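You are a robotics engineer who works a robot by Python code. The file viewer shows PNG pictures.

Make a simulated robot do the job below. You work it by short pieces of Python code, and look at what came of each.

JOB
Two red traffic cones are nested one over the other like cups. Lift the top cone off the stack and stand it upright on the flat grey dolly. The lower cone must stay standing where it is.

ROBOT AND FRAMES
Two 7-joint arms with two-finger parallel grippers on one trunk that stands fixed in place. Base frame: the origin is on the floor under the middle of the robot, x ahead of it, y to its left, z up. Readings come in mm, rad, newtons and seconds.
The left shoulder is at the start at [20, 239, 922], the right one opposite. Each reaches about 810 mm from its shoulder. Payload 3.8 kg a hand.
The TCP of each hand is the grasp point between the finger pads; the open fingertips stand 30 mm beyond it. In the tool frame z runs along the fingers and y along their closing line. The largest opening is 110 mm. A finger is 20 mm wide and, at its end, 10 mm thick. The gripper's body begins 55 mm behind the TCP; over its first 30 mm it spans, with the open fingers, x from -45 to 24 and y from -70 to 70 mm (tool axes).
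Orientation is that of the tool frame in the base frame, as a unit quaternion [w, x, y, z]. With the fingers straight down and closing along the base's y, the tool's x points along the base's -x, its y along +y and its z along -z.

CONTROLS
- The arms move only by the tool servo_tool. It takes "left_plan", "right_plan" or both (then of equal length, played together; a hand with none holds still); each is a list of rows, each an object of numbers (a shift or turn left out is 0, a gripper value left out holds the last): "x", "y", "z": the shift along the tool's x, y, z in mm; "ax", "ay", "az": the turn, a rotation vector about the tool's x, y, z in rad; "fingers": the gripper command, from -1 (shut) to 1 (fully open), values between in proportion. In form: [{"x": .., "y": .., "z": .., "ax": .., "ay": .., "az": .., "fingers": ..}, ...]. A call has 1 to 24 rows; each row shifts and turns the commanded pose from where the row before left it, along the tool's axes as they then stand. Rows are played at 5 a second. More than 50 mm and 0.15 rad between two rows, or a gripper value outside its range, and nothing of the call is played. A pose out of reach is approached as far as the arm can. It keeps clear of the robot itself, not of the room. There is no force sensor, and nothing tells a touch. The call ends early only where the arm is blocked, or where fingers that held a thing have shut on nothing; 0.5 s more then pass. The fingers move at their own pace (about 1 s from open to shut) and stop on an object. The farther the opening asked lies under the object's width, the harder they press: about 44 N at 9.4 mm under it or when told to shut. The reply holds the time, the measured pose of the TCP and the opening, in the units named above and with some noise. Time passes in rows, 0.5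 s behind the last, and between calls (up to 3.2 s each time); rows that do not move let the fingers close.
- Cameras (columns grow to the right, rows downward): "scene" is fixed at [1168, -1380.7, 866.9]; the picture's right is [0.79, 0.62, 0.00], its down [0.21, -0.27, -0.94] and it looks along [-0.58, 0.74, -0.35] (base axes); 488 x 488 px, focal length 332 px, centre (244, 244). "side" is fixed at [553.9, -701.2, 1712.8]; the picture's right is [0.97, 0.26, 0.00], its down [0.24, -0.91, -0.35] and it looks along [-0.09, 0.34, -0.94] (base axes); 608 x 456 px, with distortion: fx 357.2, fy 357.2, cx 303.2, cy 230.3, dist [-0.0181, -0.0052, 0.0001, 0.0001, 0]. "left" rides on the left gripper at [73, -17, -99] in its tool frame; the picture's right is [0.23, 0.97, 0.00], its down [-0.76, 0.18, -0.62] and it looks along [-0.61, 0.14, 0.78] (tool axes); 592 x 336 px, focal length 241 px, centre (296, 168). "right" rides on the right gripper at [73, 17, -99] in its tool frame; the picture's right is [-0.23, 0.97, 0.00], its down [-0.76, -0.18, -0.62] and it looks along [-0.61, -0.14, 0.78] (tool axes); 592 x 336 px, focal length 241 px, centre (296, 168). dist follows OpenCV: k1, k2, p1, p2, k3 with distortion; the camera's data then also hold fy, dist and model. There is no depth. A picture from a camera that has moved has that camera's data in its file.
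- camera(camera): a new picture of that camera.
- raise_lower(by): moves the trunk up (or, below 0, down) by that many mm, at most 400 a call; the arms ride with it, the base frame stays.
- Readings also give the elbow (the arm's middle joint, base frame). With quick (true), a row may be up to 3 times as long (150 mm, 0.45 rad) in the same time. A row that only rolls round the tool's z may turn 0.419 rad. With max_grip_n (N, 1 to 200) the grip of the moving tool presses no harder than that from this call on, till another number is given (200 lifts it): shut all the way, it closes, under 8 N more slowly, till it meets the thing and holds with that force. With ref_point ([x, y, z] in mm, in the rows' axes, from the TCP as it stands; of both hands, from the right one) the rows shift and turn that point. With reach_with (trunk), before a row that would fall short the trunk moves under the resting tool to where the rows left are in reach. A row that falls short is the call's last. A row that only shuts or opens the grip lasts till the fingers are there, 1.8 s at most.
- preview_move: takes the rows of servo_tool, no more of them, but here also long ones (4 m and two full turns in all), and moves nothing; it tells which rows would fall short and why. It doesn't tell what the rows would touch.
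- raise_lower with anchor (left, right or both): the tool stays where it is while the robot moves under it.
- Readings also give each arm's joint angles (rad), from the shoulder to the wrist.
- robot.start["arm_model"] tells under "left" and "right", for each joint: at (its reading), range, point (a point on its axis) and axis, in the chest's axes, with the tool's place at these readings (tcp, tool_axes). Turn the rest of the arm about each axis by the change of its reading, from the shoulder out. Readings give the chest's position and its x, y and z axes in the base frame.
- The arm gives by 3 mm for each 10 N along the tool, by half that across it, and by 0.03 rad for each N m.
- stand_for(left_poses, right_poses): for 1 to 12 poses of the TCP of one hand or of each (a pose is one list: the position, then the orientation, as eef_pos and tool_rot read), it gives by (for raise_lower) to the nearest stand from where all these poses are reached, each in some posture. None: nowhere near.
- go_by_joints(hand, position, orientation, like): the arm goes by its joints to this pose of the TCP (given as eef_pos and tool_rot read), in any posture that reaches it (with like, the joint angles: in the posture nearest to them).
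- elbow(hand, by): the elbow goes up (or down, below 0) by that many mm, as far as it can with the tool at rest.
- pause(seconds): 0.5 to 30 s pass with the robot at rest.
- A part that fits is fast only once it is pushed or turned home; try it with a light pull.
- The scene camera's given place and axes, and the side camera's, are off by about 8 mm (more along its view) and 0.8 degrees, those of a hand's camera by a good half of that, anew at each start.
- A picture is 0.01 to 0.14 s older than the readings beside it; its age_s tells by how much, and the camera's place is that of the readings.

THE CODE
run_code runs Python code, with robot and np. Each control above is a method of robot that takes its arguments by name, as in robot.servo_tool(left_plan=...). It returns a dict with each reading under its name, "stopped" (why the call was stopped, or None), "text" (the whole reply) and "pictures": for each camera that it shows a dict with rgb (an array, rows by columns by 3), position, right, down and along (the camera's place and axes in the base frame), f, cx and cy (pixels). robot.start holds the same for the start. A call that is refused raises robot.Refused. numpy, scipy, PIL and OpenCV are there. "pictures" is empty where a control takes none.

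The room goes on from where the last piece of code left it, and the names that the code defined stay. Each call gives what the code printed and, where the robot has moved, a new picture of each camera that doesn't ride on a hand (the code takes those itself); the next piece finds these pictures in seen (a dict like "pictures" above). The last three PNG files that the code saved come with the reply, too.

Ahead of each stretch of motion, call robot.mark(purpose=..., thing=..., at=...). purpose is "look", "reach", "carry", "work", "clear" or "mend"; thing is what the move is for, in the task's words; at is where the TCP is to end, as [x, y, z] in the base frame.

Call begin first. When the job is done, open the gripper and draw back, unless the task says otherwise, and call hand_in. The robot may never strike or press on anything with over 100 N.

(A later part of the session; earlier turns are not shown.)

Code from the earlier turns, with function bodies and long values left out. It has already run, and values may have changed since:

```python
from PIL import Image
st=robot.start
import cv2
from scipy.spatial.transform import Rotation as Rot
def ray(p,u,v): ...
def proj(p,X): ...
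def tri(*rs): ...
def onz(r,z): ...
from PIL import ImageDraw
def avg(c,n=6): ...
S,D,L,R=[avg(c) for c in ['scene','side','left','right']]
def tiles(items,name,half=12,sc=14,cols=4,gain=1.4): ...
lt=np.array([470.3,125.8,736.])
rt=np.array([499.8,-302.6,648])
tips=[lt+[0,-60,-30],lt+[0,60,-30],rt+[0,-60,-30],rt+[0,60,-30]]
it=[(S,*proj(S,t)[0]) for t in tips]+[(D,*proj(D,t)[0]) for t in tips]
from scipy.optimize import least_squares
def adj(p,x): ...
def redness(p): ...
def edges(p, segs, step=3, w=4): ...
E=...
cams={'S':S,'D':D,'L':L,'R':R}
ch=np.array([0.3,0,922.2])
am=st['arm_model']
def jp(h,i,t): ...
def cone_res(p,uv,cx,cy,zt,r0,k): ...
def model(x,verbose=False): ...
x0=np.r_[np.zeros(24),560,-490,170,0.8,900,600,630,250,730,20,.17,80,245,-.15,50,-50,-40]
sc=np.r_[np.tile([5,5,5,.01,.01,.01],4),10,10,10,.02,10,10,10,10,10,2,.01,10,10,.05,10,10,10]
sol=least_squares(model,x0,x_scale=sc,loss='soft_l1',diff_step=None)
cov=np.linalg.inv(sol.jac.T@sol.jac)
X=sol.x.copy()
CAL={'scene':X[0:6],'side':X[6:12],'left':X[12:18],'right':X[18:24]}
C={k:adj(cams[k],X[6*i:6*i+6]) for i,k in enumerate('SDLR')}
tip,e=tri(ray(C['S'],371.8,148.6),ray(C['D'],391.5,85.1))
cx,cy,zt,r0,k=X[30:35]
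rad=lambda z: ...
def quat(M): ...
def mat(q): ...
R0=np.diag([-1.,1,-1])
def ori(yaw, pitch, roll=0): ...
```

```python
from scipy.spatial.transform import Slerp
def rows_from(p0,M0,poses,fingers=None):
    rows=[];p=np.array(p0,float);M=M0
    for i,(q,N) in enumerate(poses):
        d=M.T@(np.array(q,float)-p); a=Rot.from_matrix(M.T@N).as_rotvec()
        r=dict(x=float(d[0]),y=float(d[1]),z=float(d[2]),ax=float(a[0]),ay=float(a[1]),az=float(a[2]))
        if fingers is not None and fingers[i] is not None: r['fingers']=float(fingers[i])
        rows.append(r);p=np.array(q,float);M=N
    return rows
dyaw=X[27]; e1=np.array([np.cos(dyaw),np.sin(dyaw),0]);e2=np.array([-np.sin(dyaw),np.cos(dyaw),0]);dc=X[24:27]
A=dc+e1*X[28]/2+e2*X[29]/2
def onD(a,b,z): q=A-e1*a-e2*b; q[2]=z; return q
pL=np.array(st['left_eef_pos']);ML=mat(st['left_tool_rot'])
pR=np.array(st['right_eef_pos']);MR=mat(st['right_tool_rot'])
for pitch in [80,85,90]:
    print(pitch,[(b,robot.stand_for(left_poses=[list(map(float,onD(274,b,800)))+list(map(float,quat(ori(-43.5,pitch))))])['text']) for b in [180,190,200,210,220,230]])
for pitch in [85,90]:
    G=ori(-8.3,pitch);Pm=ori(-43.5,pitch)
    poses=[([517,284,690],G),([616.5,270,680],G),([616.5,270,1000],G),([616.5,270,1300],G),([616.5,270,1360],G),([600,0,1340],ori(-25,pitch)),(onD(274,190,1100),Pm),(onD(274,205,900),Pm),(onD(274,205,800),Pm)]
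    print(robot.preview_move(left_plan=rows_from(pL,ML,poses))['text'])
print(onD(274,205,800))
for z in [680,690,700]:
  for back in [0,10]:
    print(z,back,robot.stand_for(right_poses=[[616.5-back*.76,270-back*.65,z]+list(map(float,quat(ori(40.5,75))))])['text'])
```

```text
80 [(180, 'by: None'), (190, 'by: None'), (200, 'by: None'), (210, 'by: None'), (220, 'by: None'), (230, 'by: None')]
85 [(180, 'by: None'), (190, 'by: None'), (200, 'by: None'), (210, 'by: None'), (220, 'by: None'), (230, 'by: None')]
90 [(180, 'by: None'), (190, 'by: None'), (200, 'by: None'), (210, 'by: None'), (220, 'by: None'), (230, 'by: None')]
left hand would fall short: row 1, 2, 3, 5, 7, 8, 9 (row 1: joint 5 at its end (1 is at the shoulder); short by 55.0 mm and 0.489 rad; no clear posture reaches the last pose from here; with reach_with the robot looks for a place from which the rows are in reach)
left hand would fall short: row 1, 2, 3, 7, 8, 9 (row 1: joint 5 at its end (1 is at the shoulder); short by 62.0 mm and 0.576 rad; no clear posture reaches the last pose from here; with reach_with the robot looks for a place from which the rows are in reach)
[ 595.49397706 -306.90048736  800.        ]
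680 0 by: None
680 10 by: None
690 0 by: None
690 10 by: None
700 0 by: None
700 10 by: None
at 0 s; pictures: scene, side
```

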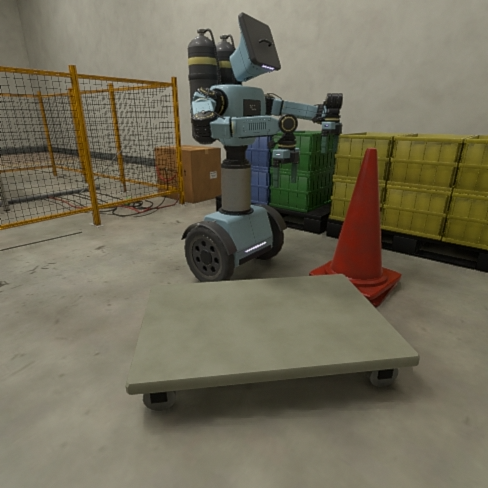

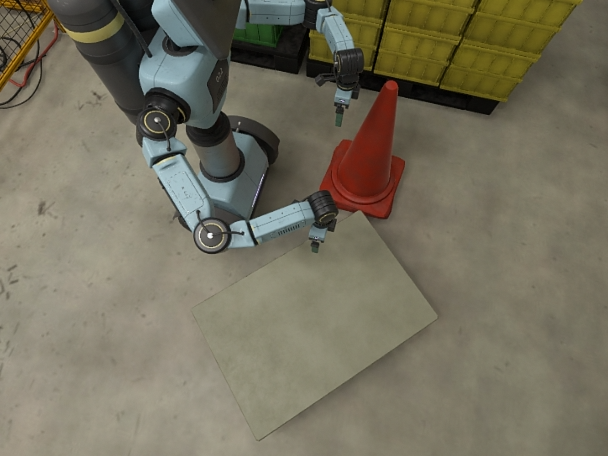

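```python
def fk(h,q,trunk=0,full=False):
    m=am[h]; T=np.eye(3); t=np.zeros(3); pts=[];axs=[]
    for i in range(7):
        a=np.array(m['axis'][i]);a=a/np.linalg.norm(a);p=np.array(m['point'][i])
        pts.append(T@p+t+ch+[0,0,trunk]);axs.append(T@a)
        Ri=Rot.from_rotvec(a*(q[i]-m['at'][i])).as_matrix()
        t=T@(p-Ri@p)+t; T=T@Ri
    pos=T@np.array(m['tcp'])+t+ch+[0,0,trunk]; M=T@np.array(m['tool_axes']).T
    return (pos,M,np.array(pts),np.array(axs)) if full else (pos,M)
for h in ['left','right']:
    p,M,pts,axs=fk(h,np.zeros(7),0,True); print(p.round(1),M.round(2),pts.round(1),axs.round(2),sep='\n')
def can(h,p,M):
    return robot.stand_for(**{h+'_poses':[list(map(float,p))+list(map(float,quat(M)))]})['by']
import time;t0=time.time()
for a in [150,190,230]:
    for yaw in [-45,-55]:
        print(a,yaw,[(b,can('left',onD(a,b,810),ori(yaw,85))) for b in [80,110,140,170]])
print(time.time()-t0)
```

```text
[ 20.3 238.9 112.2]
[[-1.  0.  0.]
 [ 0.  1. -0.]
 [-0. -0. -1.]]
[[ 20.3 169.8 922.2]
 [ 20.3 238.8 922.2]
 [ 20.3 238.8 825.5]
 [ 49.9 238.8 599.8]
 [ 20.3 238.8 504.5]
 [ 20.3 238.9 302.2]
 [ 20.3 238.9 247.2]]
[[ 0. -1.  0.]
 [ 1.  0.  0.]
 [ 0.  0.  1.]
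 [-0. -1.  0.]
 [-0.  0.  1.]
 [-0. -1.  0.]
 [-0.  0.  1.]]
[  20.3 -238.8  112.2]
[[-1.  0. -0.]
 [ 0.  1.  0.]
 [ 0.  0. -1.]]
[[  20.3 -169.8  922.2]
 [  20.3 -238.8  922.2]
 [  20.3 -238.8  825.4]
 [  49.9 -238.8  599.8]
 [  20.4 -238.8  504.6]
 [  20.4 -238.8  302.2]
 [  20.3 -238.8  247.2]]
[[ 0. -1.  0.]
 [-1.  0. -0.]
 [-0. -0. -1.]
 [-0. -1.  0.]
 [-0. -0. -1.]
 [-0. -1.  0.]
 [-0.  0. -1.]]
150 -45 [(80, 0.0), (110, 0.0), (140, 0.0), (170, 0.0)]
150 -55 [(80, 0.0), (110, 0.0), (140, 0.0), (170, None)]
190 -45 [(80, 0.0), (110, 0.0), (140, 0.0), (170, 0.0)]
190 -55 [(80, 0.0), (110, 0.0), (140, 0.0), (170, None)]
230 -45 [(80, 0.0), (110, 100.0), (140, 100.0), (170, None)]
230 -55 [(80, 0.0), (110, 100.0), (140, 100.0), (170, 0.0)]
2.6160335540771484
at 0 s; pictures: scene, side
```

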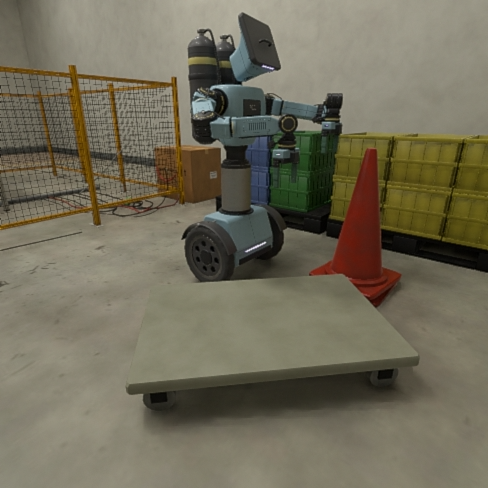

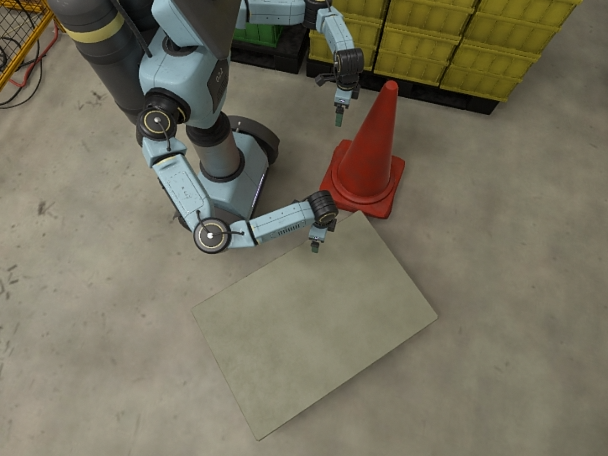

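```python
def topview(p,z,cx_,cy_,half=300,res=1.0,yaw=0):
    n=int(2*half/res); g=(np.arange(n)+.5)*res-half
    U,V=np.meshgrid(g,-g)
    Xw=cx_+U*np.cos(yaw)-V*np.sin(yaw);Yw=cy_+U*np.sin(yaw)+V*np.cos(yaw)
    uv=proj(p,np.c_[Xw.ravel(),Yw.ravel(),np.full(n*n,z)])-.5
    return cv2.remap(p['rgb'],uv[:,0].reshape(n,n).astype(np.float32),uv[:,1].reshape(n,n).astype(np.float32),cv2.INTER_CUBIC)
ims=[]
for kk in 'SDLR':
    im=topview(C[kk],65,616.5,270,yaw=X[37]).copy()
    cv2.rectangle(im,(300-176,300-176),(300+176,300+176),(0,255,255),1); ims.append(im)
Image.fromarray(np.vstack([np.hstack(ims[:2]),np.hstack(ims[2:])])).save('a.png')
for a in [190,205,220]:
    for yaw in [-38,-45,-52]:
        print(a,yaw,[(b,can('left',onD(a,b,810),ori(yaw,83))) for b in [170,176,182,188,194]])
```

```text
190 -38 [(170, 0.0), (176, 0.0), (182, None), (188, None), (194, None)]
190 -45 [(170, 0.0), (176, 0.0), (182, None), (188, None), (194, None)]
190 -52 [(170, 0.0), (176, None), (182, None), (188, None), (194, None)]
205 -38 [(170, 0.0), (176, 0.0), (182, 0.0), (188, None), (194, None)]
205 -45 [(170, 0.0), (176, 0.0), (182, None), (188, None), (194, None)]
205 -52 [(170, 0.0), (176, None), (182, None), (188, None), (194, None)]
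220 -38 [(170, 0.0), (176, 0.0), (182, 0.0), (188, None), (194, None)]
220 -45 [(170, 0.0), (176, 0.0), (182, 0.0), (188, None), (194, None)]
220 -52 [(170, 0.0), (176, 0.0), (182, None), (188, None), (194, None)]
at 0 s; pictures: scene, side, a.png
```

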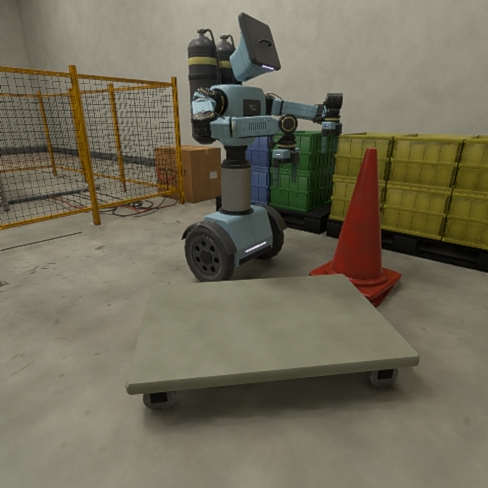

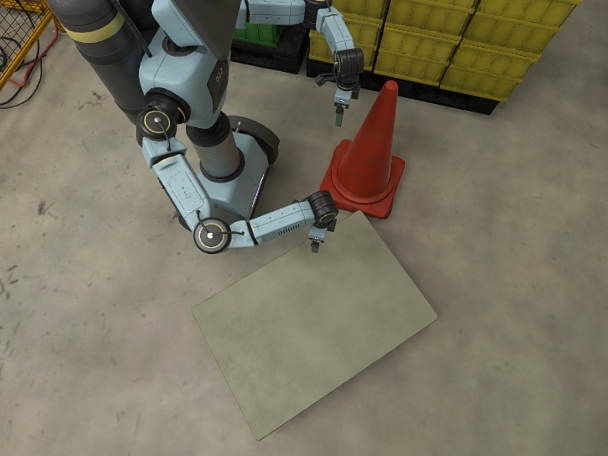

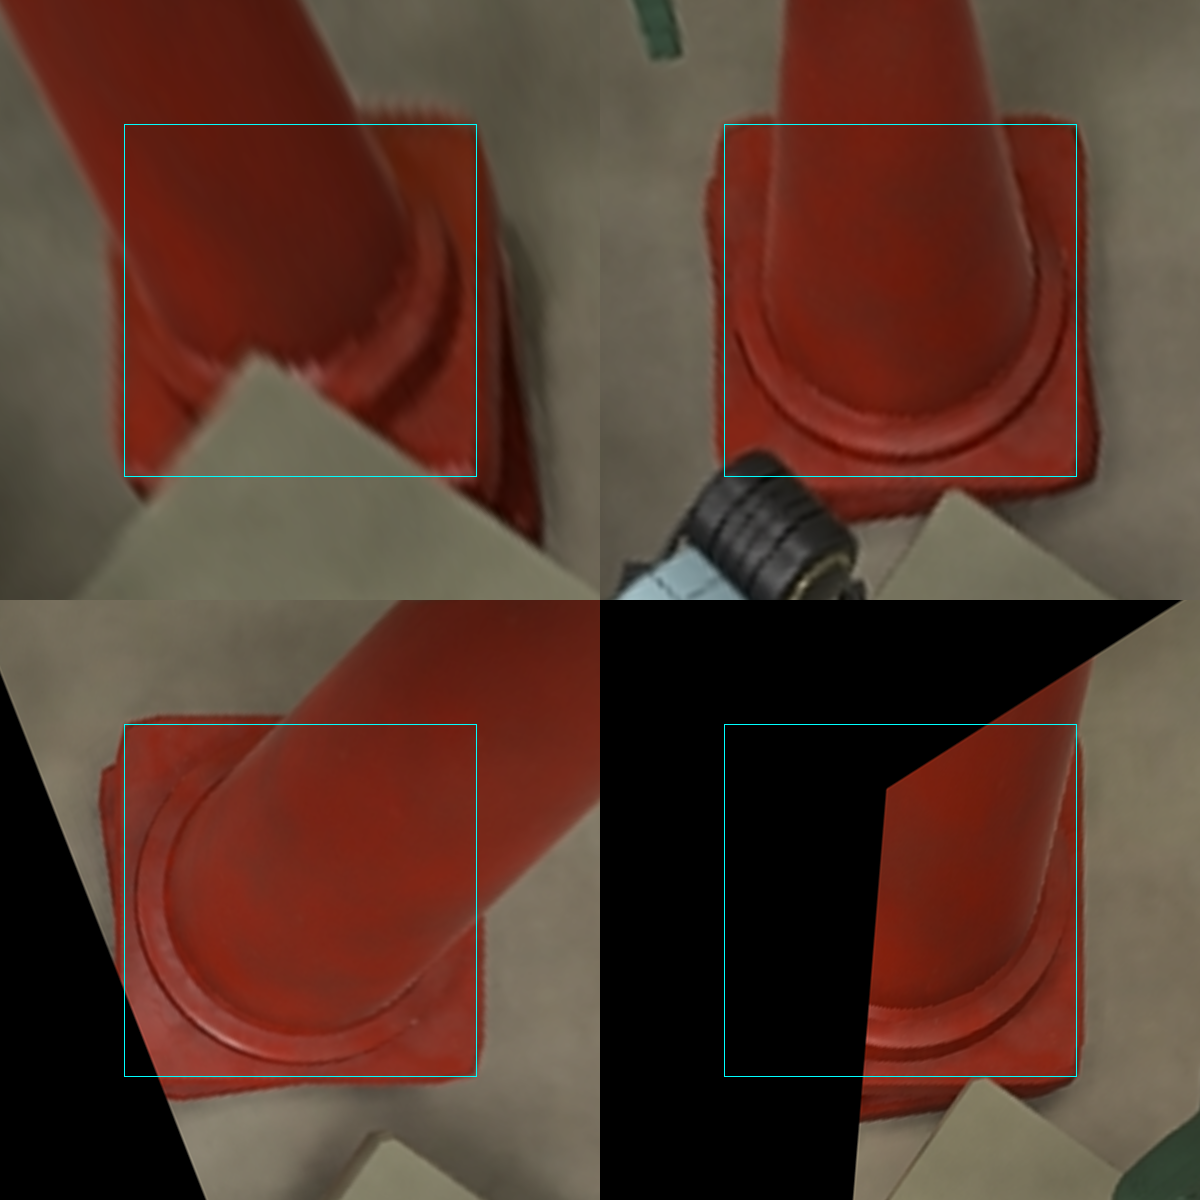

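```python
def ik(h,p,M,q0,trunk=0,j3=None,bounded=True):
    rg=np.array(am[h]['range'])
    def f(q):
        pp,MM=fk(h,q,trunk)
        r=np.r_[pp-p,300*Rot.from_matrix(MM@M.T).as_rotvec(),0.05*(q-q0)]
        if j3 is not None: r=np.r_[r,20*(q[2]-j3)]
        return r
    if bounded: s=least_squares(f,np.clip(q0,rg[:,0]+.03,rg[:,1]-.03),bounds=(rg[:,0]+.02,rg[:,1]-.02))
    else: s=least_squares(f,q0)
    return s.x,np.linalg.norm(s.fun[:6])
H=onD(200,120,795);print(H)
for roll in [180,0]:
  for j3 in [-1.3,-0.8]:
    q=np.array([0.6,0.6,j3,1.5,0,-0.7,-1.86 if roll else 1.2]); print('roll',roll,'j3',j3)
    for p,yaw in [([520,284,655],-8),([616,270,650],-8),([616,270,850],-8),([616,270,1050],-8),([616,270,1200],-8),([616,270,1350],-8),([600,50,1350],-25),([590,-130,1150],-38),(H,-43)]:
        q,e=ik('left',np.array(p,float),ori(yaw,90,roll),q,0,j3,False)
        print(np.round(p),q.round(2),round(e,1),fk('left',q,0,True)[2][3].round())
```

```text
[ 584.79001973 -194.71124858  795.        ]
roll 180 j3 -1.3
[520 284 655] [ 0.65  1.04 -1.3   1.87 -0.98 -0.81 -1.05] 0.0 [139. 503. 778.]
[616 270 650] [ 0.8   0.82 -1.3   1.5  -0.98 -0.64 -0.99] 0.0 [199. 455. 761.]
[616 270 850] [ 1.18  1.01 -1.3   1.86 -0.21 -0.69 -1.57] 0.0 [205. 496. 856.]
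[ 616  270 1050] [ 1.67  0.98 -1.3   1.81  0.49 -0.78 -2.05] 0.0 [223. 490. 950.]
[ 616  270 1200] [ 1.99  0.81 -1.3   1.49  0.9  -0.86 -2.39] 0.0 [ 239.  453. 1029.]
[ 616  270 1350] [ 2.28  0.47 -1.3   0.81  1.25 -0.9  -2.86] 0.0 [ 243.  360. 1123.]
[ 600   50 1350] [ 2.29  0.15 -1.3   0.73  1.37 -0.82 -2.79] 0.0 [ 259.  260. 1140.]
[ 590 -130 1150] [ 1.9   0.08 -1.3   1.23  0.74 -0.68 -2.2 ] 0.0 [ 324.  237. 1034.]
[ 585. -195.  795.] [ 1.1  -0.03 -1.3   1.25 -0.34 -0.44 -1.79] 0.0 [310. 201. 783.]
roll 180 j3 -0.8
[520 284 655] [ 0.28  0.93 -0.8   1.87 -0.99 -0.6  -1.26] 0.0 [ 99. 484. 726.]
[616 270 650] [ 0.5   0.69 -0.8   1.5  -1.   -0.41 -1.29] 0.0 [164. 428. 703.]
[616 270 850] [ 0.82  0.88 -0.8   1.86 -0.05 -0.65 -2.  ] 0.0 [196. 474. 786.]
[ 616  270 1050] [ 1.31  0.85 -0.8   1.81  0.51 -0.91 -2.36] 0.0 [247. 467. 884.]
[ 616  270 1200] [ 1.69  0.68 -0.8   1.49  0.75 -1.06 -2.61] 0.0 [279. 426. 975.]
[ 616  270 1350] [ 2.11  0.38 -0.8   0.81  0.89 -1.07 -2.96] 0.0 [ 272.  340. 1098.]
[ 600   50 1350] [ 2.14  0.07 -0.8   0.73  0.95 -0.99 -2.88] 0.0 [ 282.  239. 1113.]
[ 590 -130 1150] [ 1.61 -0.08 -0.8   1.23  0.55 -0.9  -2.6 ] 0.0 [339. 191. 957.]
[ 585. -195.  795.] [ 0.79 -0.21 -0.8   1.25  0.05 -0.38 -2.77] 0.0 [255. 152. 717.]
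roll 0 j3 -1.3
[520 284 655] [ 0.65  1.04 -1.3   1.87 -0.98 -0.81  2.1 ] 0.0 [139. 503. 778.]
[616 270 650] [ 0.8   0.82 -1.3   1.5  -0.98 -0.64  2.15] 0.0 [199. 455. 761.]
[616 270 850] [ 1.18  1.01 -1.3   1.86 -0.21 -0.69  1.57] 0.0 [205. 496. 856.]
[ 616  270 1050] [ 1.67  0.98 -1.3   1.81  0.49 -0.78  1.09] 0.0 [223. 490. 950.]
[ 616  270 1200] [ 1.99  0.81 -1.3   1.49  0.9  -0.86  0.75] 0.0 [ 239.  453. 1029.]
[ 616  270 1350] [ 2.28  0.47 -1.3   0.81  1.25 -0.9   0.29] 0.0 [ 243.  360. 1123.]
[ 600   50 1350] [ 2.29  0.15 -1.3   0.73  1.37 -0.82  0.35] 0.0 [ 259.  260. 1140.]
[ 590 -130 1150] [ 1.9   0.08 -1.3   1.23  0.74 -0.68  0.94] 0.0 [ 324.  237. 1034.]
[ 585. -195.  795.] [ 1.1  -0.03 -1.3   1.25 -0.34 -0.44  1.35] 0.0 [310. 201. 783.]
roll 0 j3 -0.8
[520 284 655] [ 0.28  0.93 -0.8   1.87 -0.99 -0.6   1.88] 0.0 [ 99. 484. 726.]
[616 270 650] [ 0.5   0.69 -0.8   1.5  -1.   -0.41  1.85] 0.0 [164. 428. 703.]
[616 270 850] [ 0.82  0.88 -0.8   1.86 -0.05 -0.65  1.15] 0.0 [196. 474. 786.]
[ 616  270 1050] [ 1.31  0.85 -0.8   1.81  0.51 -0.91  0.78] 0.0 [247. 467. 884.]
[ 616  270 1200] [ 1.69  0.68 -0.8   1.49  0.75 -1.06  0.53] 0.0 [279. 426. 975.]
[ 616  270 1350] [ 2.11  0.38 -0.8   0.81  0.89 -1.07  0.18] 0.0 [ 272.  340. 1098.]
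[ 600   50 1350] [ 2.14  0.07 -0.8   0.73  0.95 -0.99  0.26] 0.0 [ 282.  239. 1113.]
[ 590 -130 1150] [ 1.61 -0.08 -0.8   1.23  0.55 -0.9   0.54] 0.0 [339. 191. 957.]
[ 585. -195.  795.] [ 0.79 -0.21 -0.8   1.25  0.05 -0.38  0.37] 0.0 [255. 152. 717.]
at 0 s; pictures: none, as the robot has not moved
```

```python
q0=np.array(st['left_joint angles'])
G=ori(-8.3,90,180)
cone=np.array([616.5,270.2,0])
hand_pts=np.array([[x,y,z] for x,y,z in [(0,65,30),(0,-65,30),(0,55,30),(0,-55,30),(0,80,-30),(0,-80,-30),(-45,70,-55),(-45,-70,-55),(24,70,-55),(24,-70,-55),(0,0,-55),(95,-17,-90),(73,-17,-75)]],float)
def clear_cone(p,M):
    W=p+hand_pts@M.T
    dr=np.hypot(W[:,0]-cone[0],W[:,1]-cone[1])-rad(np.minimum(W[:,2],720)); dz=np.maximum(W[:,2]-720,0)
    return np.min(np.hypot(np.maximum(dr,0),dz))
pre=cone+[0,0,670]-G[:,2]*115
q1,e=ik('left',pre,G,np.array([0.65,1.04,-1.3,1.87,-0.98,-0.81,-1.05]),0,-1.2);print(pre,q1.round(2),e)
path=[]
for s in np.linspace(0,1,13):
    p,M=fk('left',q0+(q1-q0)*s); path.append((p,M)); print(round(s,2),p.round(),M[:,2].round(2),round(clear_cone(p,M)))
rest=[(cone+[0,0,650],G),(cone+[0,0,1000],G),(cone+[0,0,1250],G),(cone+[0,0,1350],G),([600,50,1350],ori(-25,90,180)),([590,-130,1150],ori(-38,90,180)),(H,ori(-43.5,90,180)),(H-[0,0,100],ori(-43.5,90,180))]
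print(robot.preview_move(left_plan=rows_from(pL,ML,path[1:]+rest))['text'])
print(sum(np.linalg.norm(Rot.from_matrix(a[1].T@b[1]).as_rotvec()) for a,b in zip(path,path[1:])))
```

```text
[502.70453426 286.80096312 670.        ] [ 0.56  1.09 -1.2   1.96 -0.96 -0.8  -1.1 ] 2.149032083091263e-06
0.0 [470. 126. 736.] [-0.  0. -1.] 124
0.08 [466. 103. 712.] [-0.01 -0.21 -0.98] 120
0.17 [462.  83. 698.] [-0.01 -0.41 -0.91] 132
0.25 [461.  67. 691.] [ 0.02 -0.59 -0.81] 146
0.33 [463.  57. 690.] [ 0.08 -0.73 -0.68] 161
0.42 [469.  55. 692.] [ 0.17 -0.83 -0.54] 168
0.5 [478.  62. 696.] [ 0.29 -0.87 -0.4 ] 140
0.58 [490.  79. 699.] [ 0.43 -0.86 -0.27] 109
0.67 [501. 106. 700.] [ 0.57 -0.8  -0.16] 81
0.75 [510. 142. 697.] [ 0.71 -0.69 -0.08] 65
0.83 [515. 185. 691.] [ 0.84 -0.54 -0.03] 39
0.92 [513. 234. 681.] [ 0.93 -0.35 -0.  ] 25
1.0 [503. 287. 670.] [ 0.99 -0.14  0.  ] 69
every row is in reach
3.0889783158752375
at 0 s; pictures: scene, side
```

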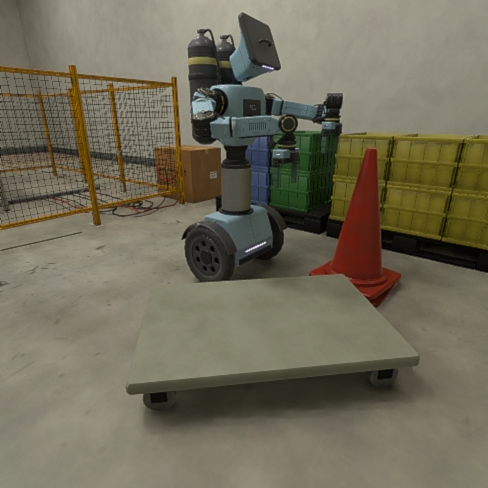

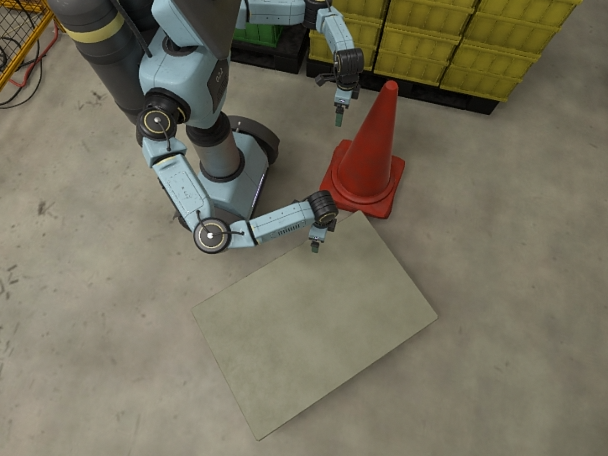

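```python
ZG=645
pre=cone+[0,0,ZG+5]-G[:,2]*130
q1,e=ik('left',pre,G,q1,0,-1.2)
N=24
ss=np.linspace(0,1,201); Ms=[fk('left',q0+(q1-q0)*s)[1] for s in ss]
cum=np.r_[0,np.cumsum([np.linalg.norm(Rot.from_matrix(a.T@b).as_rotvec()) for a,b in zip(Ms,Ms[1:])])]
w=np.ones(N);w[0]=w[-1]=.5; fr=np.cumsum(w)/w.sum()
app=[]
for f in fr:
    s=np.interp(f*cum[-1],cum,ss); M=fk('left',q0+(q1-q0)*s)[1]
    u=f**2*(3-2*f)
    p=pL+(pre-pL)*np.array([u**2,u**1.7,u])
    app.append((p,M))
app[-1]=(pre,G)
print([round(clear_cone(*a)) for a in app])
rowsA=rows_from(pL,ML,app)
print(max(np.linalg.norm([r['ax'],r['ay'],r['az']]) for r in rowsA))
print(robot.preview_move(left_plan=rowsA)['text'])
H=onD(200,120,ZG+145)
Hm=ori(-43.5,90,180)
rest=[(cone+[0,0,ZG],G),(cone+[0,0,1000],G),(cone+[0,0,ZG+700],G),([600,50,ZG+700],ori(-25,90,180)),([590,-130,1150],ori(-38,90,180)),(H,Hm),(H,Hm),(H,Hm),(H-Hm[:,2]*120,Hm),(H-Hm[:,2]*220,Hm),(H-Hm[:,2]*220,Hm),(H-Hm[:,2]*220,Hm)]
Lp=app[1::2]+rest
Rm=ori(-43.5,0)
wait=np.array([480,-440,900.]); PL=onD(400,285,830)
Rp=[(pR,MR)]*15+[(wait,Rm),(wait,Rm),(wait,Rm),(H+[0,0,140],Rm),(H+[0,0,62],Rm),(H+[0,0,62],Rm),(PL+[0,0,25],Rm),(PL,Rm),(PL+[0,0,90],Rm)]
print(len(Lp),len(Rp),PL)
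print(robot.preview_move(left_plan=rows_from(pL,ML,Lp),right_plan=rows_from(pR,MR,Rp))['text'])
for yaw in [-43.5,-30,-15,0]:
    print(yaw,ik('right',H+[0,0,62],ori(yaw,0),np.array(st['right_joint angles']),0,-1.2,False),ik('right',PL,ori(yaw,0),np.array(st['right_joint angles']),0,-1.2,False))
```

```text
[121, 115, 110, 109, 110, 115, 119, 124, 107, 89, 74, 63, 61, 64, 70, 54, 43, 39, 42, 50, 58, 67, 75, 78]
0.13406825922588836
every row is in reach
24 24 [ 566.77215628 -453.36228105  830.        ]
every row is in reach
-43.5 (array([ 1.61965362,  0.35006086, -1.19999843,  0.94789457, -1.76618255,  1.9107752 , -1.80953662]), np.float64(1.5433458735268592e-05)) (array([ 1.60382356,  0.72709398, -1.19999865,  0.78858598, -1.83741419,  1.86385046, -2.35580339]), np.float64(2.485849611784292e-05))
-30 (array([ 1.61966723,  0.34998893, -1.19999857,  0.94777805, -1.76621195,  1.91076199, -2.0452018 ]), np.float64(1.717165839969218e-05)) (array([ 1.60383526,  0.72702973, -1.19999878,  0.7885043 , -1.83743533,  1.86384049, -2.59144016]), np.float64(2.8736808453846092e-05))
-15 (array([ 1.61967898,  0.34991643, -1.19999872,  0.9476778 , -1.76623672,  1.91075036, -2.30702973]), np.float64(1.98254602017219e-05)) (array([ 1.60384102,  0.72697839, -1.19999892,  0.78846266, -1.83744541,  1.86383511, -2.8532296 ]), np.float64(3.324473036976053e-05))
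0 (array([ 1.61968644,  0.34985648, -1.19999887,  0.94761489, -1.76625156,  1.91074269, -2.56883238]), np.float64(2.2985893528715605e-05)) (array([ 1.60383877,  0.7269515 , -1.19999907,  0.78847539, -1.83744073,  1.86383609, -3.114989  ]), np.float64(3.7886851766527816e-05))
at 0 s; pictures: scene, side
```

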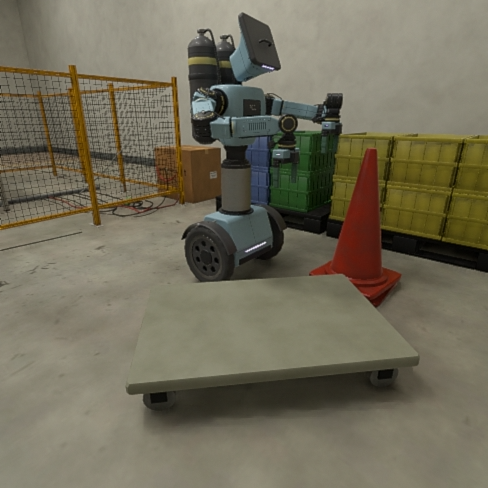

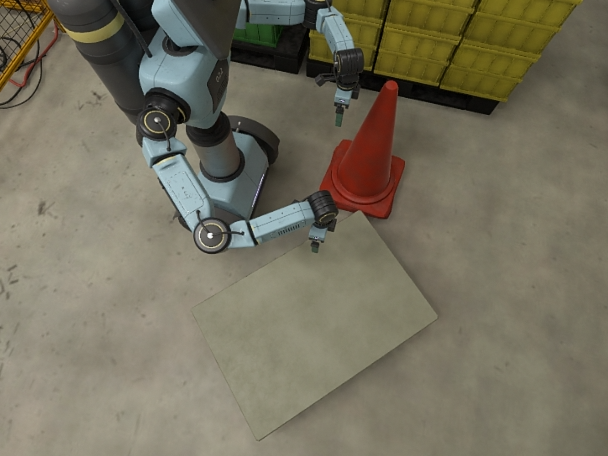

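```python
app2=[(p+np.array([-18*np.sin(np.pi*f),0,0]),M) for (p,M),f in zip(app,fr)]
print([round(clear_cone(*a)) for a in app2])
rowsA=rows_from(pL,ML,app2)
pv=robot.preview_move(left_plan=rowsA)['text'];print(pv)
if pv.startswith('every'):
    robot.mark(purpose='reach',thing='top cone',at=[616.5,270.2,ZG])
    r=robot.servo_tool(left_plan=rowsA); print(r['text'])
    L2=avg('left',3)
    def overlay(p,name,c=cone,zt_=720.4,sc=2,zs=(0,75,200,400)):
        im=Image.fromarray(p['rgb']).resize((p['rgb'].shape[1]*sc,p['rgb'].shape[0]*sc),Image.BICUBIC);d=ImageDraw.Draw(im)
        for dz in zs:
            a=np.linspace(0,2*np.pi,40);rr=rad(720.4-dz)
            uv=proj(p,np.c_[c[0]+rr*np.cos(a),c[1]+rr*np.sin(a),np.full(40,zt_-dz)])*sc
            d.line([tuple(x) for x in uv],fill='cyan')
        im.save(name)
    overlay(adj(L2,CAL['left']),'a.png')
```

```text
[122, 117, 115, 116, 120, 126, 133, 134, 117, 101, 88, 80, 78, 81, 83, 67, 57, 51, 52, 57, 63, 70, 76, 78]
every row is in reach
clock: 5.2
left_eef_pos: [487.0, 290.1, 648.7]
left_tool_rot: [0.051, 0.706, -0.052, 0.704]
left_width: 109.8
left_joint angles: [-0.115, 0.62, -0.236, 1.95, -0.735, -0.265, -1.852]
left_elbow: [18.7, 419.4, 654.9]
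right_eef_pos: [499.6, -303.3, 647.4]
right_tool_rot: [0.0, 0.0, 1.0, 0.0]
right_width: 110.2
right_joint angles: [1.115, 0.81, -1.138, 1.517, -1.885, 1.641, -2.513]
right_elbow: [242.7, -452.1, 826.0]
left joints allow a turn about the tool's z of: [1.92, -5.585]
trunk travel left (down, up): [-19.0, 551.0]
chest position: [1.0, 0.2, 922.6]
chest axes: [[1.0, 0.0, 0.0], [0.0, 1.0, 0.0], [0.0, 0.0, 1.0]]
at 5 s; pictures: scene, side, a.png
```

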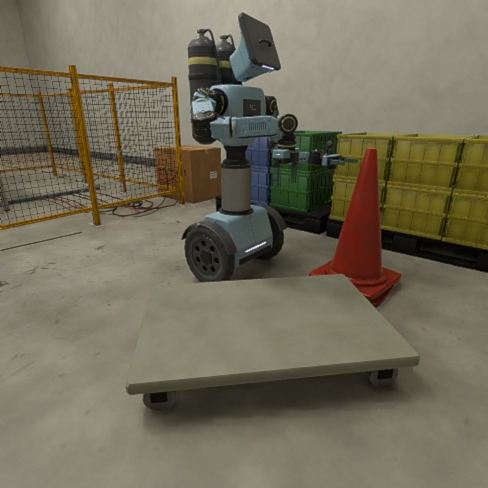

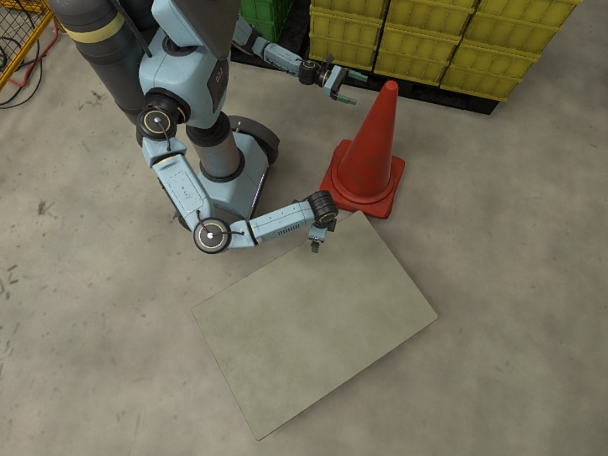

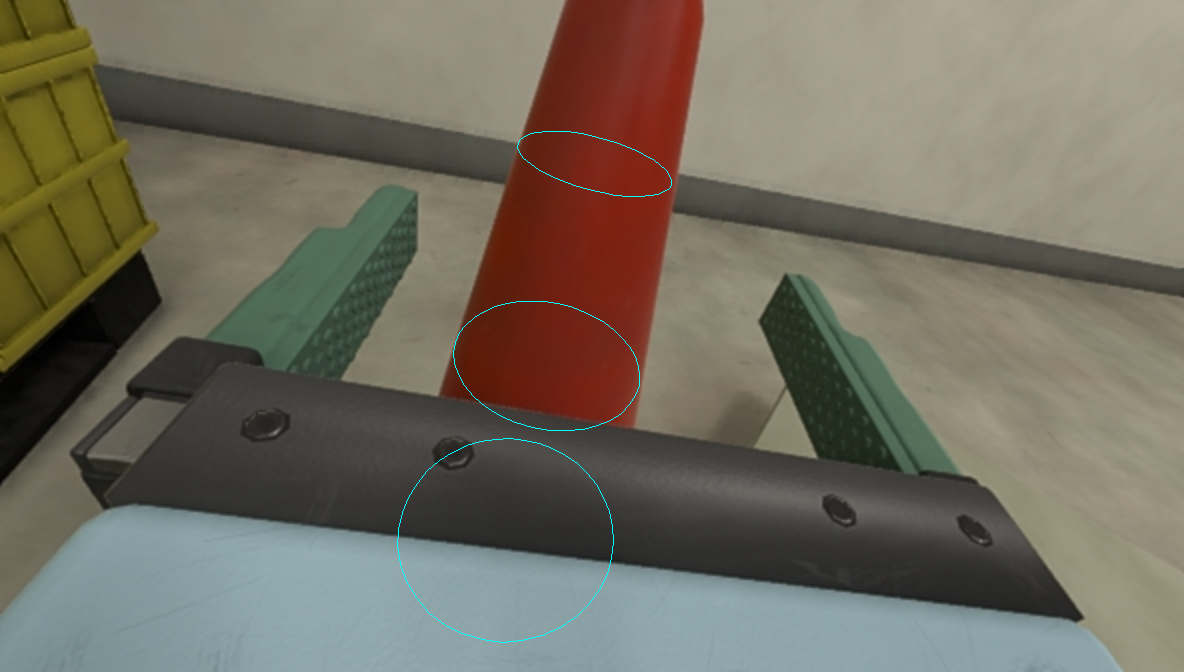

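```python
cmdL=(pre,G); cmdR=(pR,MR)
gp=cone+[0,-0.5,ZG]-G[:,2]*4
def line(a,b,n,ease=True):
    w=np.ones(n)
    if ease and n>=3: w[0]=w[-1]=.5
    fr=np.cumsum(w)/w.sum(); sl=Slerp([0,1],Rot.from_matrix([a[1],b[1]]))
    return [(np.array(a[0],float)+(np.array(b[0],float)-a[0])*f,sl(min(f,1)).as_matrix()) for f in fr]
rest=[(gp,G),(gp+[0,0,350],G),(gp+[0,0,600],G),(gp+[0,0,700],G),([600,50,ZG+700],ori(-25,90,180)),([590,-130,1150],ori(-38,90,180)),(H,Hm),(H-Hm[:,2]*150,Hm)]
print(robot.preview_move(left_plan=rows_from(*cmdL,rest))['text'])
rows=rows_from(*cmdL,line(cmdL,(gp,G),6))+[dict(fingers=-1)]
robot.mark(purpose='reach',thing='top cone',at=gp.tolist())
r=robot.servo_tool(left_plan=rows); print(r['text']); cmdL=(gp,G)
L3=avg('left',3); overlay(adj(L3,CAL['left']),'a.png')
S3=avg('scene',3)
Image.fromarray(S3['rgb']).crop((280,110,430,330)).resize((750,1100),Image.BICUBIC).save('b.png')
```

```text
every row is in reach
clock: 7.9
left_eef_pos: [611.1, 269.6, 644.9]
left_tool_rot: [0.051, 0.706, -0.054, 0.705]
left_width: 79.5
left_joint angles: [0.314, 0.485, -0.407, 1.503, -0.728, -0.183, -1.861]
left_elbow: [138.0, 381.2, 653.5]
right_eef_pos: [499.6, -303.3, 647.4]
right_tool_rot: [0.0, 0.0, 1.0, 0.0]
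right_width: 110.2
right_joint angles: [1.115, 0.81, -1.138, 1.517, -1.885, 1.641, -2.513]
right_elbow: [242.7, -452.1, 826.0]
left joints allow a turn about the tool's z of: [2.094, -5.585]
trunk travel left (down, up): [-19.0, 551.0]
chest position: [1.0, 0.2, 922.6]
chest axes: [[1.0, 0.0, 0.0], [0.0, 1.0, 0.0], [0.0, 0.0, 1.0]]
at 8 s; pictures: scene, side, a.png, b.png
```

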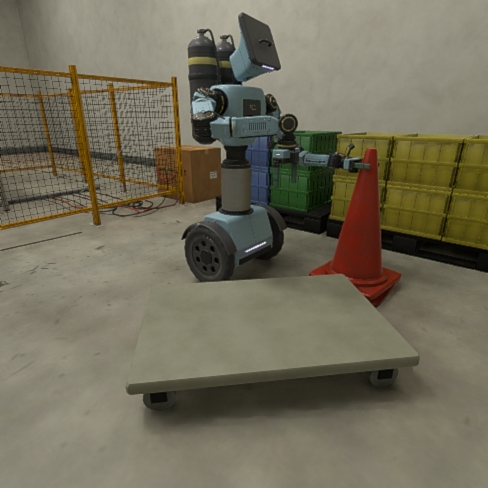

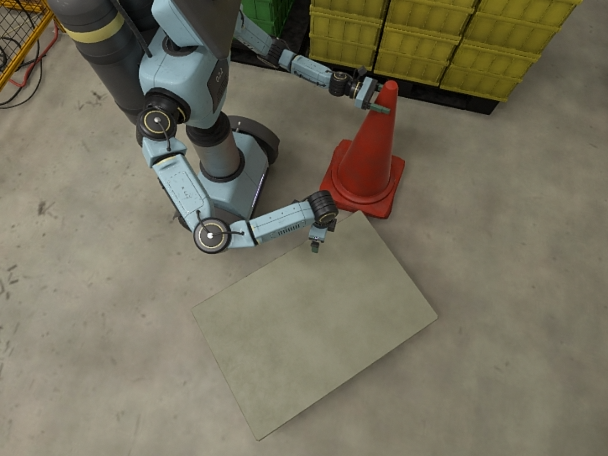

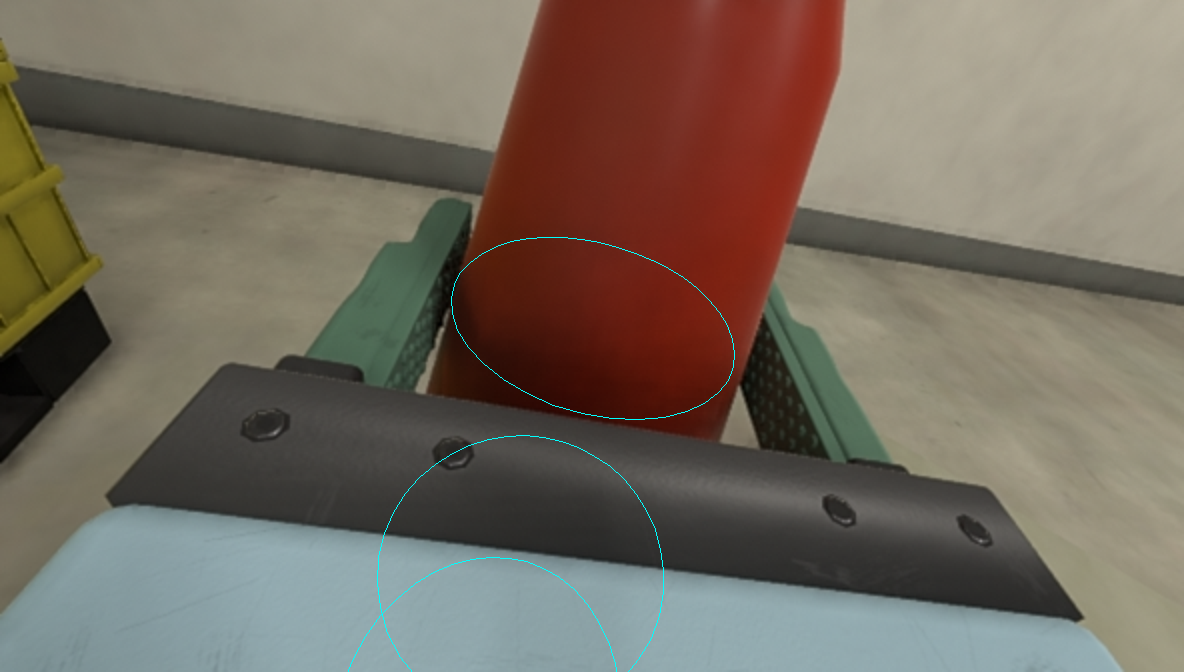

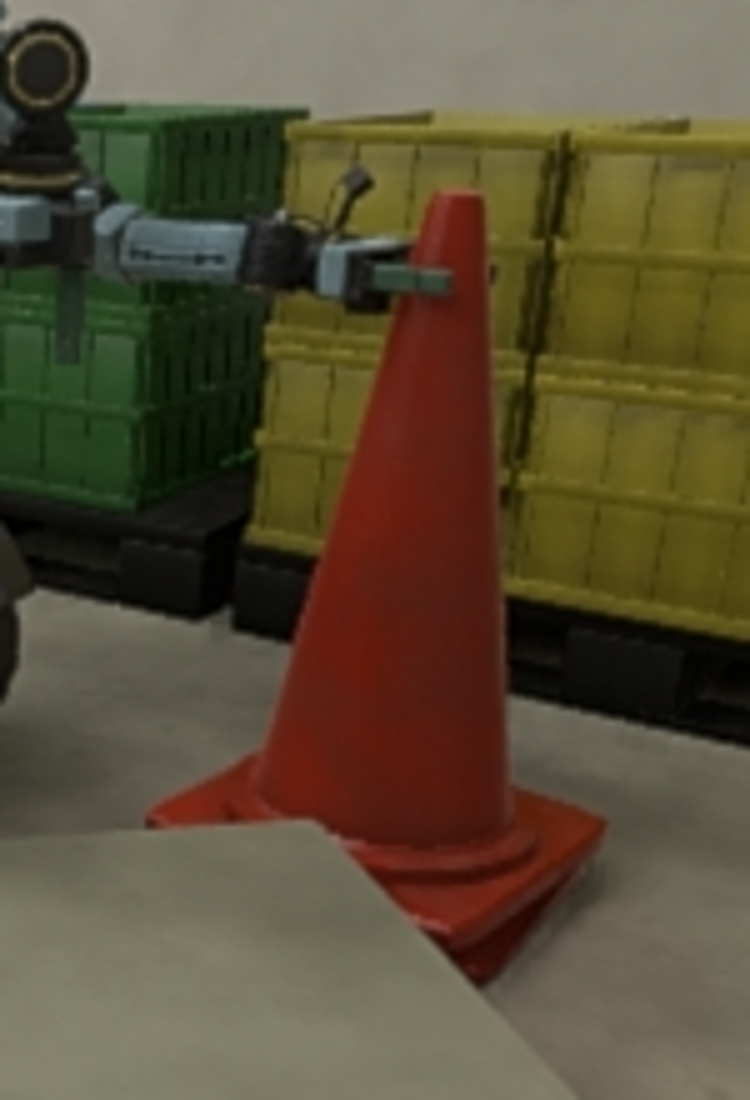

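```python
robot.mark(purpose='carry',thing='top cone',at=(gp+[0,0,700]).tolist())
poses=[(gp+[0,0,z],G) for z in [4,12,25,45,68,88,100]]
r=robot.servo_tool(left_plan=rows_from(*cmdL,poses)); print(r['text']); cmdL=poses[-1]
def look(tag=''):
    Ln=avg('left',2);Sn=avg('scene',3);Dn=avg('side',3)
    return Ln,Sn,Dn
L4,S4,D4=look()
overlay(adj(L4,CAL['left']),'a.png',zt_=820.4)
a=Image.fromarray(S4['rgb']).crop((280,90,430,330)).resize((600,960),Image.BICUBIC)
b=Image.fromarray(D4['rgb']).crop((290,0,440,240)).resize((600,960),Image.BICUBIC)
Image.fromarray(np.hstack([a,b])).save('b.png')
```

```text
clock: 9.8
left_eef_pos: [612.5, 271.1, 744.0]
left_tool_rot: [0.05, 0.706, -0.053, 0.704]
left_width: 79.5
left_joint angles: [0.513, 0.738, -0.632, 1.742, -0.353, -0.464, -1.946]
left_elbow: [164.4, 443.6, 716.7]
right_eef_pos: [500.0, -303.1, 647.1]
right_tool_rot: [-0.001, 0.0, 1.0, 0.0]
right_width: 110.2
right_joint angles: [1.114, 0.81, -1.138, 1.517, -1.885, 1.641, -2.513]
right_elbow: [242.7, -452.1, 826.0]
left joints allow a turn about the tool's z of: [2.443, -4.014]
trunk travel left (down, up): [-19.0, 551.0]
chest position: [0.4, -0.0, 923.0]
chest axes: [[1.0, 0.0, -0.0008], [0.0, 1.0, -0.0003], [0.0008, 0.0003, 1.0]]
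at 10 s; pictures: scene, side, a.png, b.png
```

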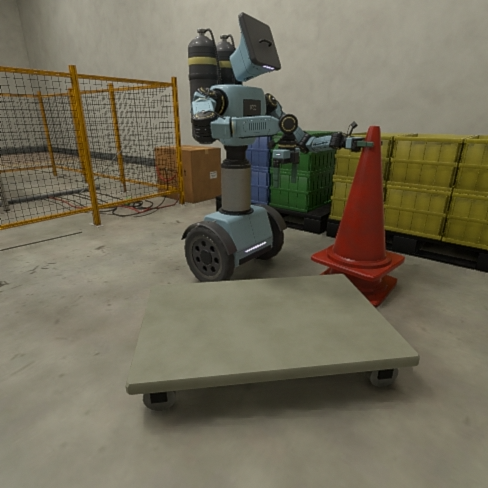

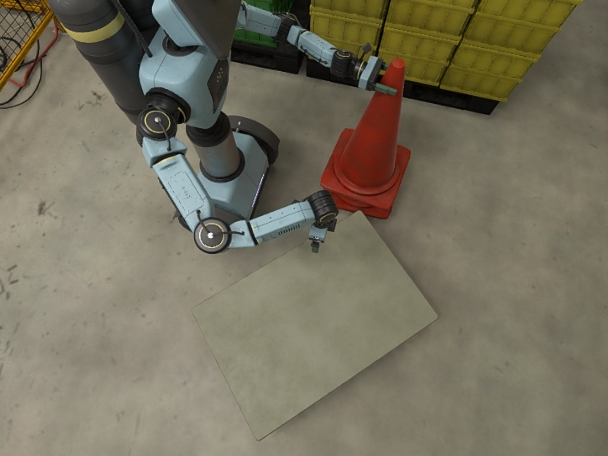

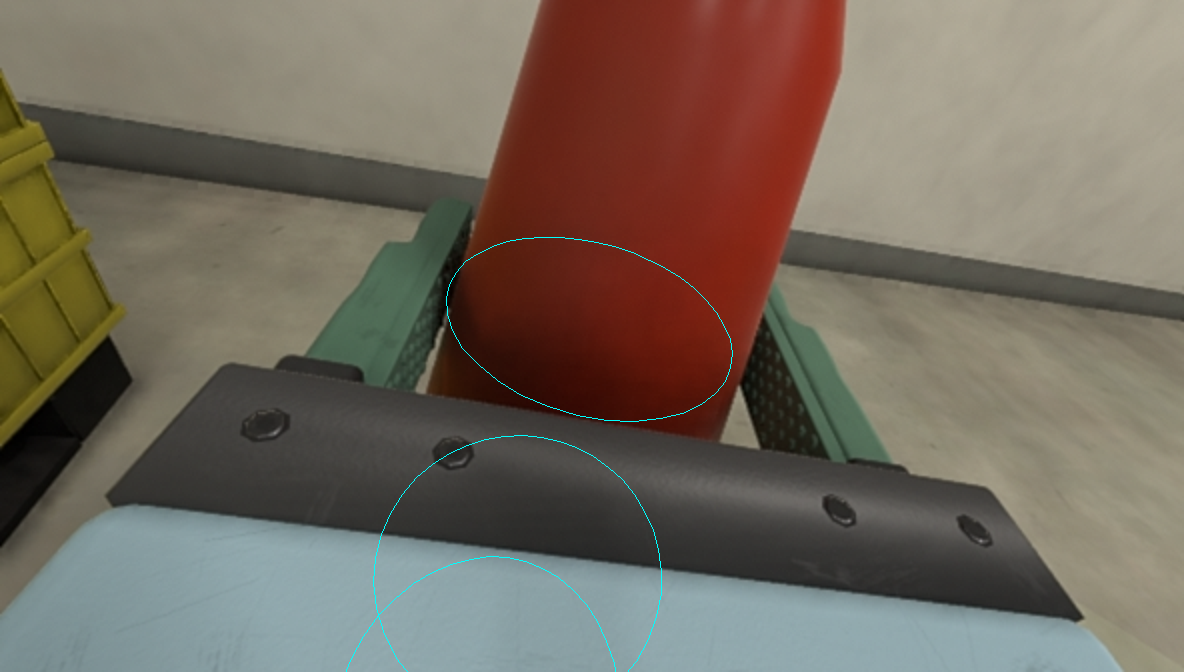

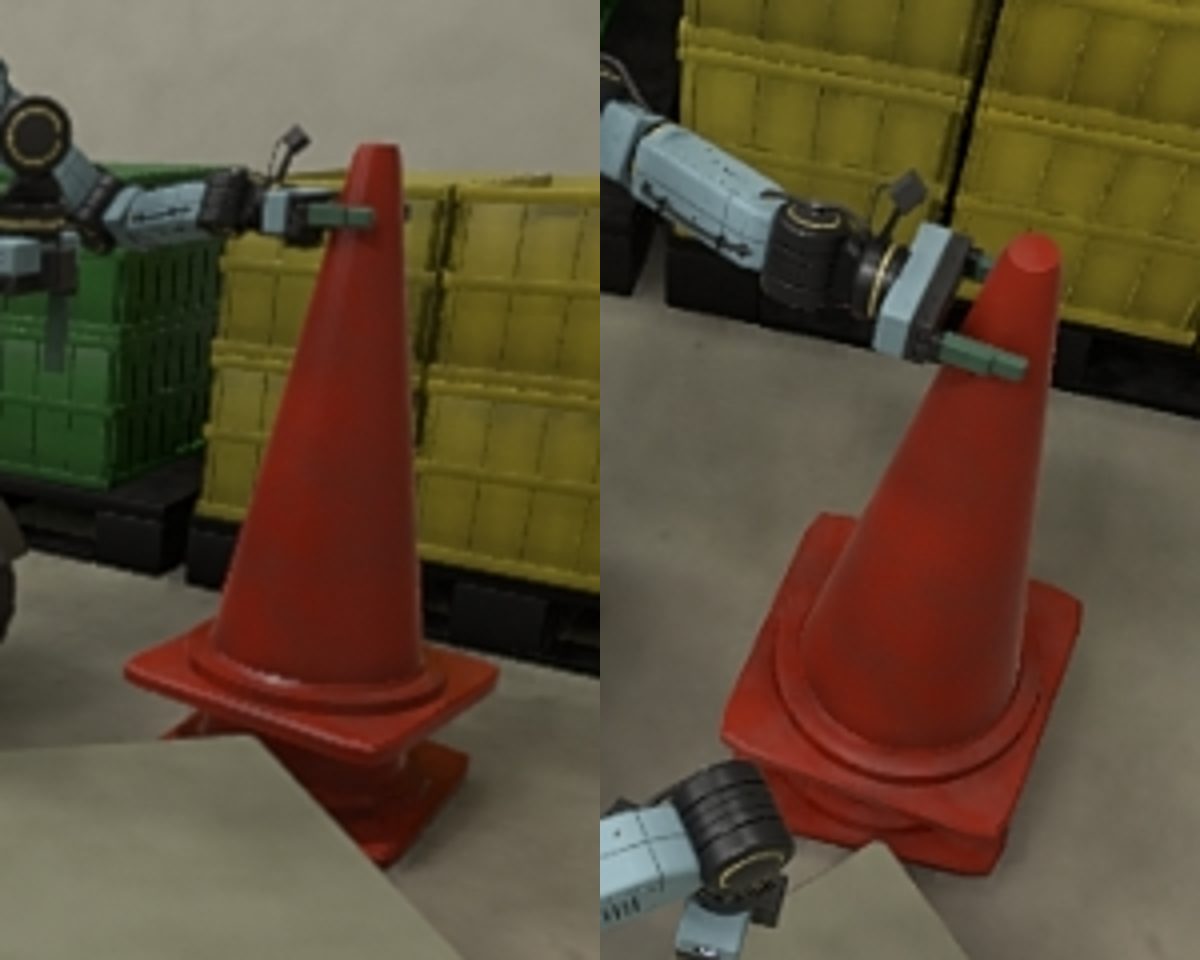

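```python
def prof(n,ramp=4):
    w=np.ones(n)
    for i in range(ramp): w[i]=w[-1-i]=min(w[i],(i+.6)/(ramp+.3))
    return np.cumsum(w)/w.sum()
def seg(a,b,fr):
    sl=Slerp([0,1],Rot.from_matrix([a[1],b[1]]))
    return [(np.array(a[0],float)+(np.array(b[0],float)-a[0])*f,sl(min(f,1)).as_matrix()) for f in fr]
top=(gp+[0,0,695],G); wait=(np.array([530,-390,930.]),Rm)
f_=prof(18)
Lp=seg(cmdL,top,f_);Rp=seg(cmdR,wait,f_)
lr,rr_=rows_from(*cmdL,Lp),rows_from(*cmdR,Rp)
pv=robot.preview_move(left_plan=lr,right_plan=rr_)['text'];print(pv)
if pv.startswith('every'):
    robot.mark(purpose='carry',thing='top cone',at=top[0].tolist())
    r=robot.servo_tool(left_plan=lr,right_plan=rr_); print(r['text']); cmdL=top;cmdR=wait
    L5,S5,D5=look()
    Image.fromarray(S5['rgb']).crop((250,0,470,330)).resize((880,1320),Image.BICUBIC).save('b.png')
    Image.fromarray(L5['rgb']).save('a.png')
```

```text
every row is in reach
clock: 14.6
left_eef_pos: [613.2, 269.6, 1341.5]
left_tool_rot: [0.051, 0.705, -0.053, 0.705]
left_width: 79.5
left_joint angles: [2.08, 0.421, -0.805, 0.888, 0.888, -1.08, -2.93]
left_elbow: [275.2, 349.7, 1088.7]
right_eef_pos: [530.3, -386.8, 931.1]
right_tool_rot: [-0.002, 0.372, 0.928, -0.001]
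right_width: 110.2
right_joint angles: [1.984, 0.763, -1.658, 1.042, -1.408, 1.895, -2.087]
right_elbow: [252.6, -439.9, 1022.4]
left joints allow a turn about the tool's z of: [0.0, -6.283]
right joints allow a turn about the tool's z of: [5.061, -0.873]
trunk travel left (down, up): [-19.0, 551.0]
chest position: [0.3, -0.1, 923.4]
chest axes: [[1.0, 0.0, -0.0007], [0.0, 1.0, -0.0003], [0.0007, 0.0003, 1.0]]
at 15 s; pictures: scene, side, b.png, a.png
```

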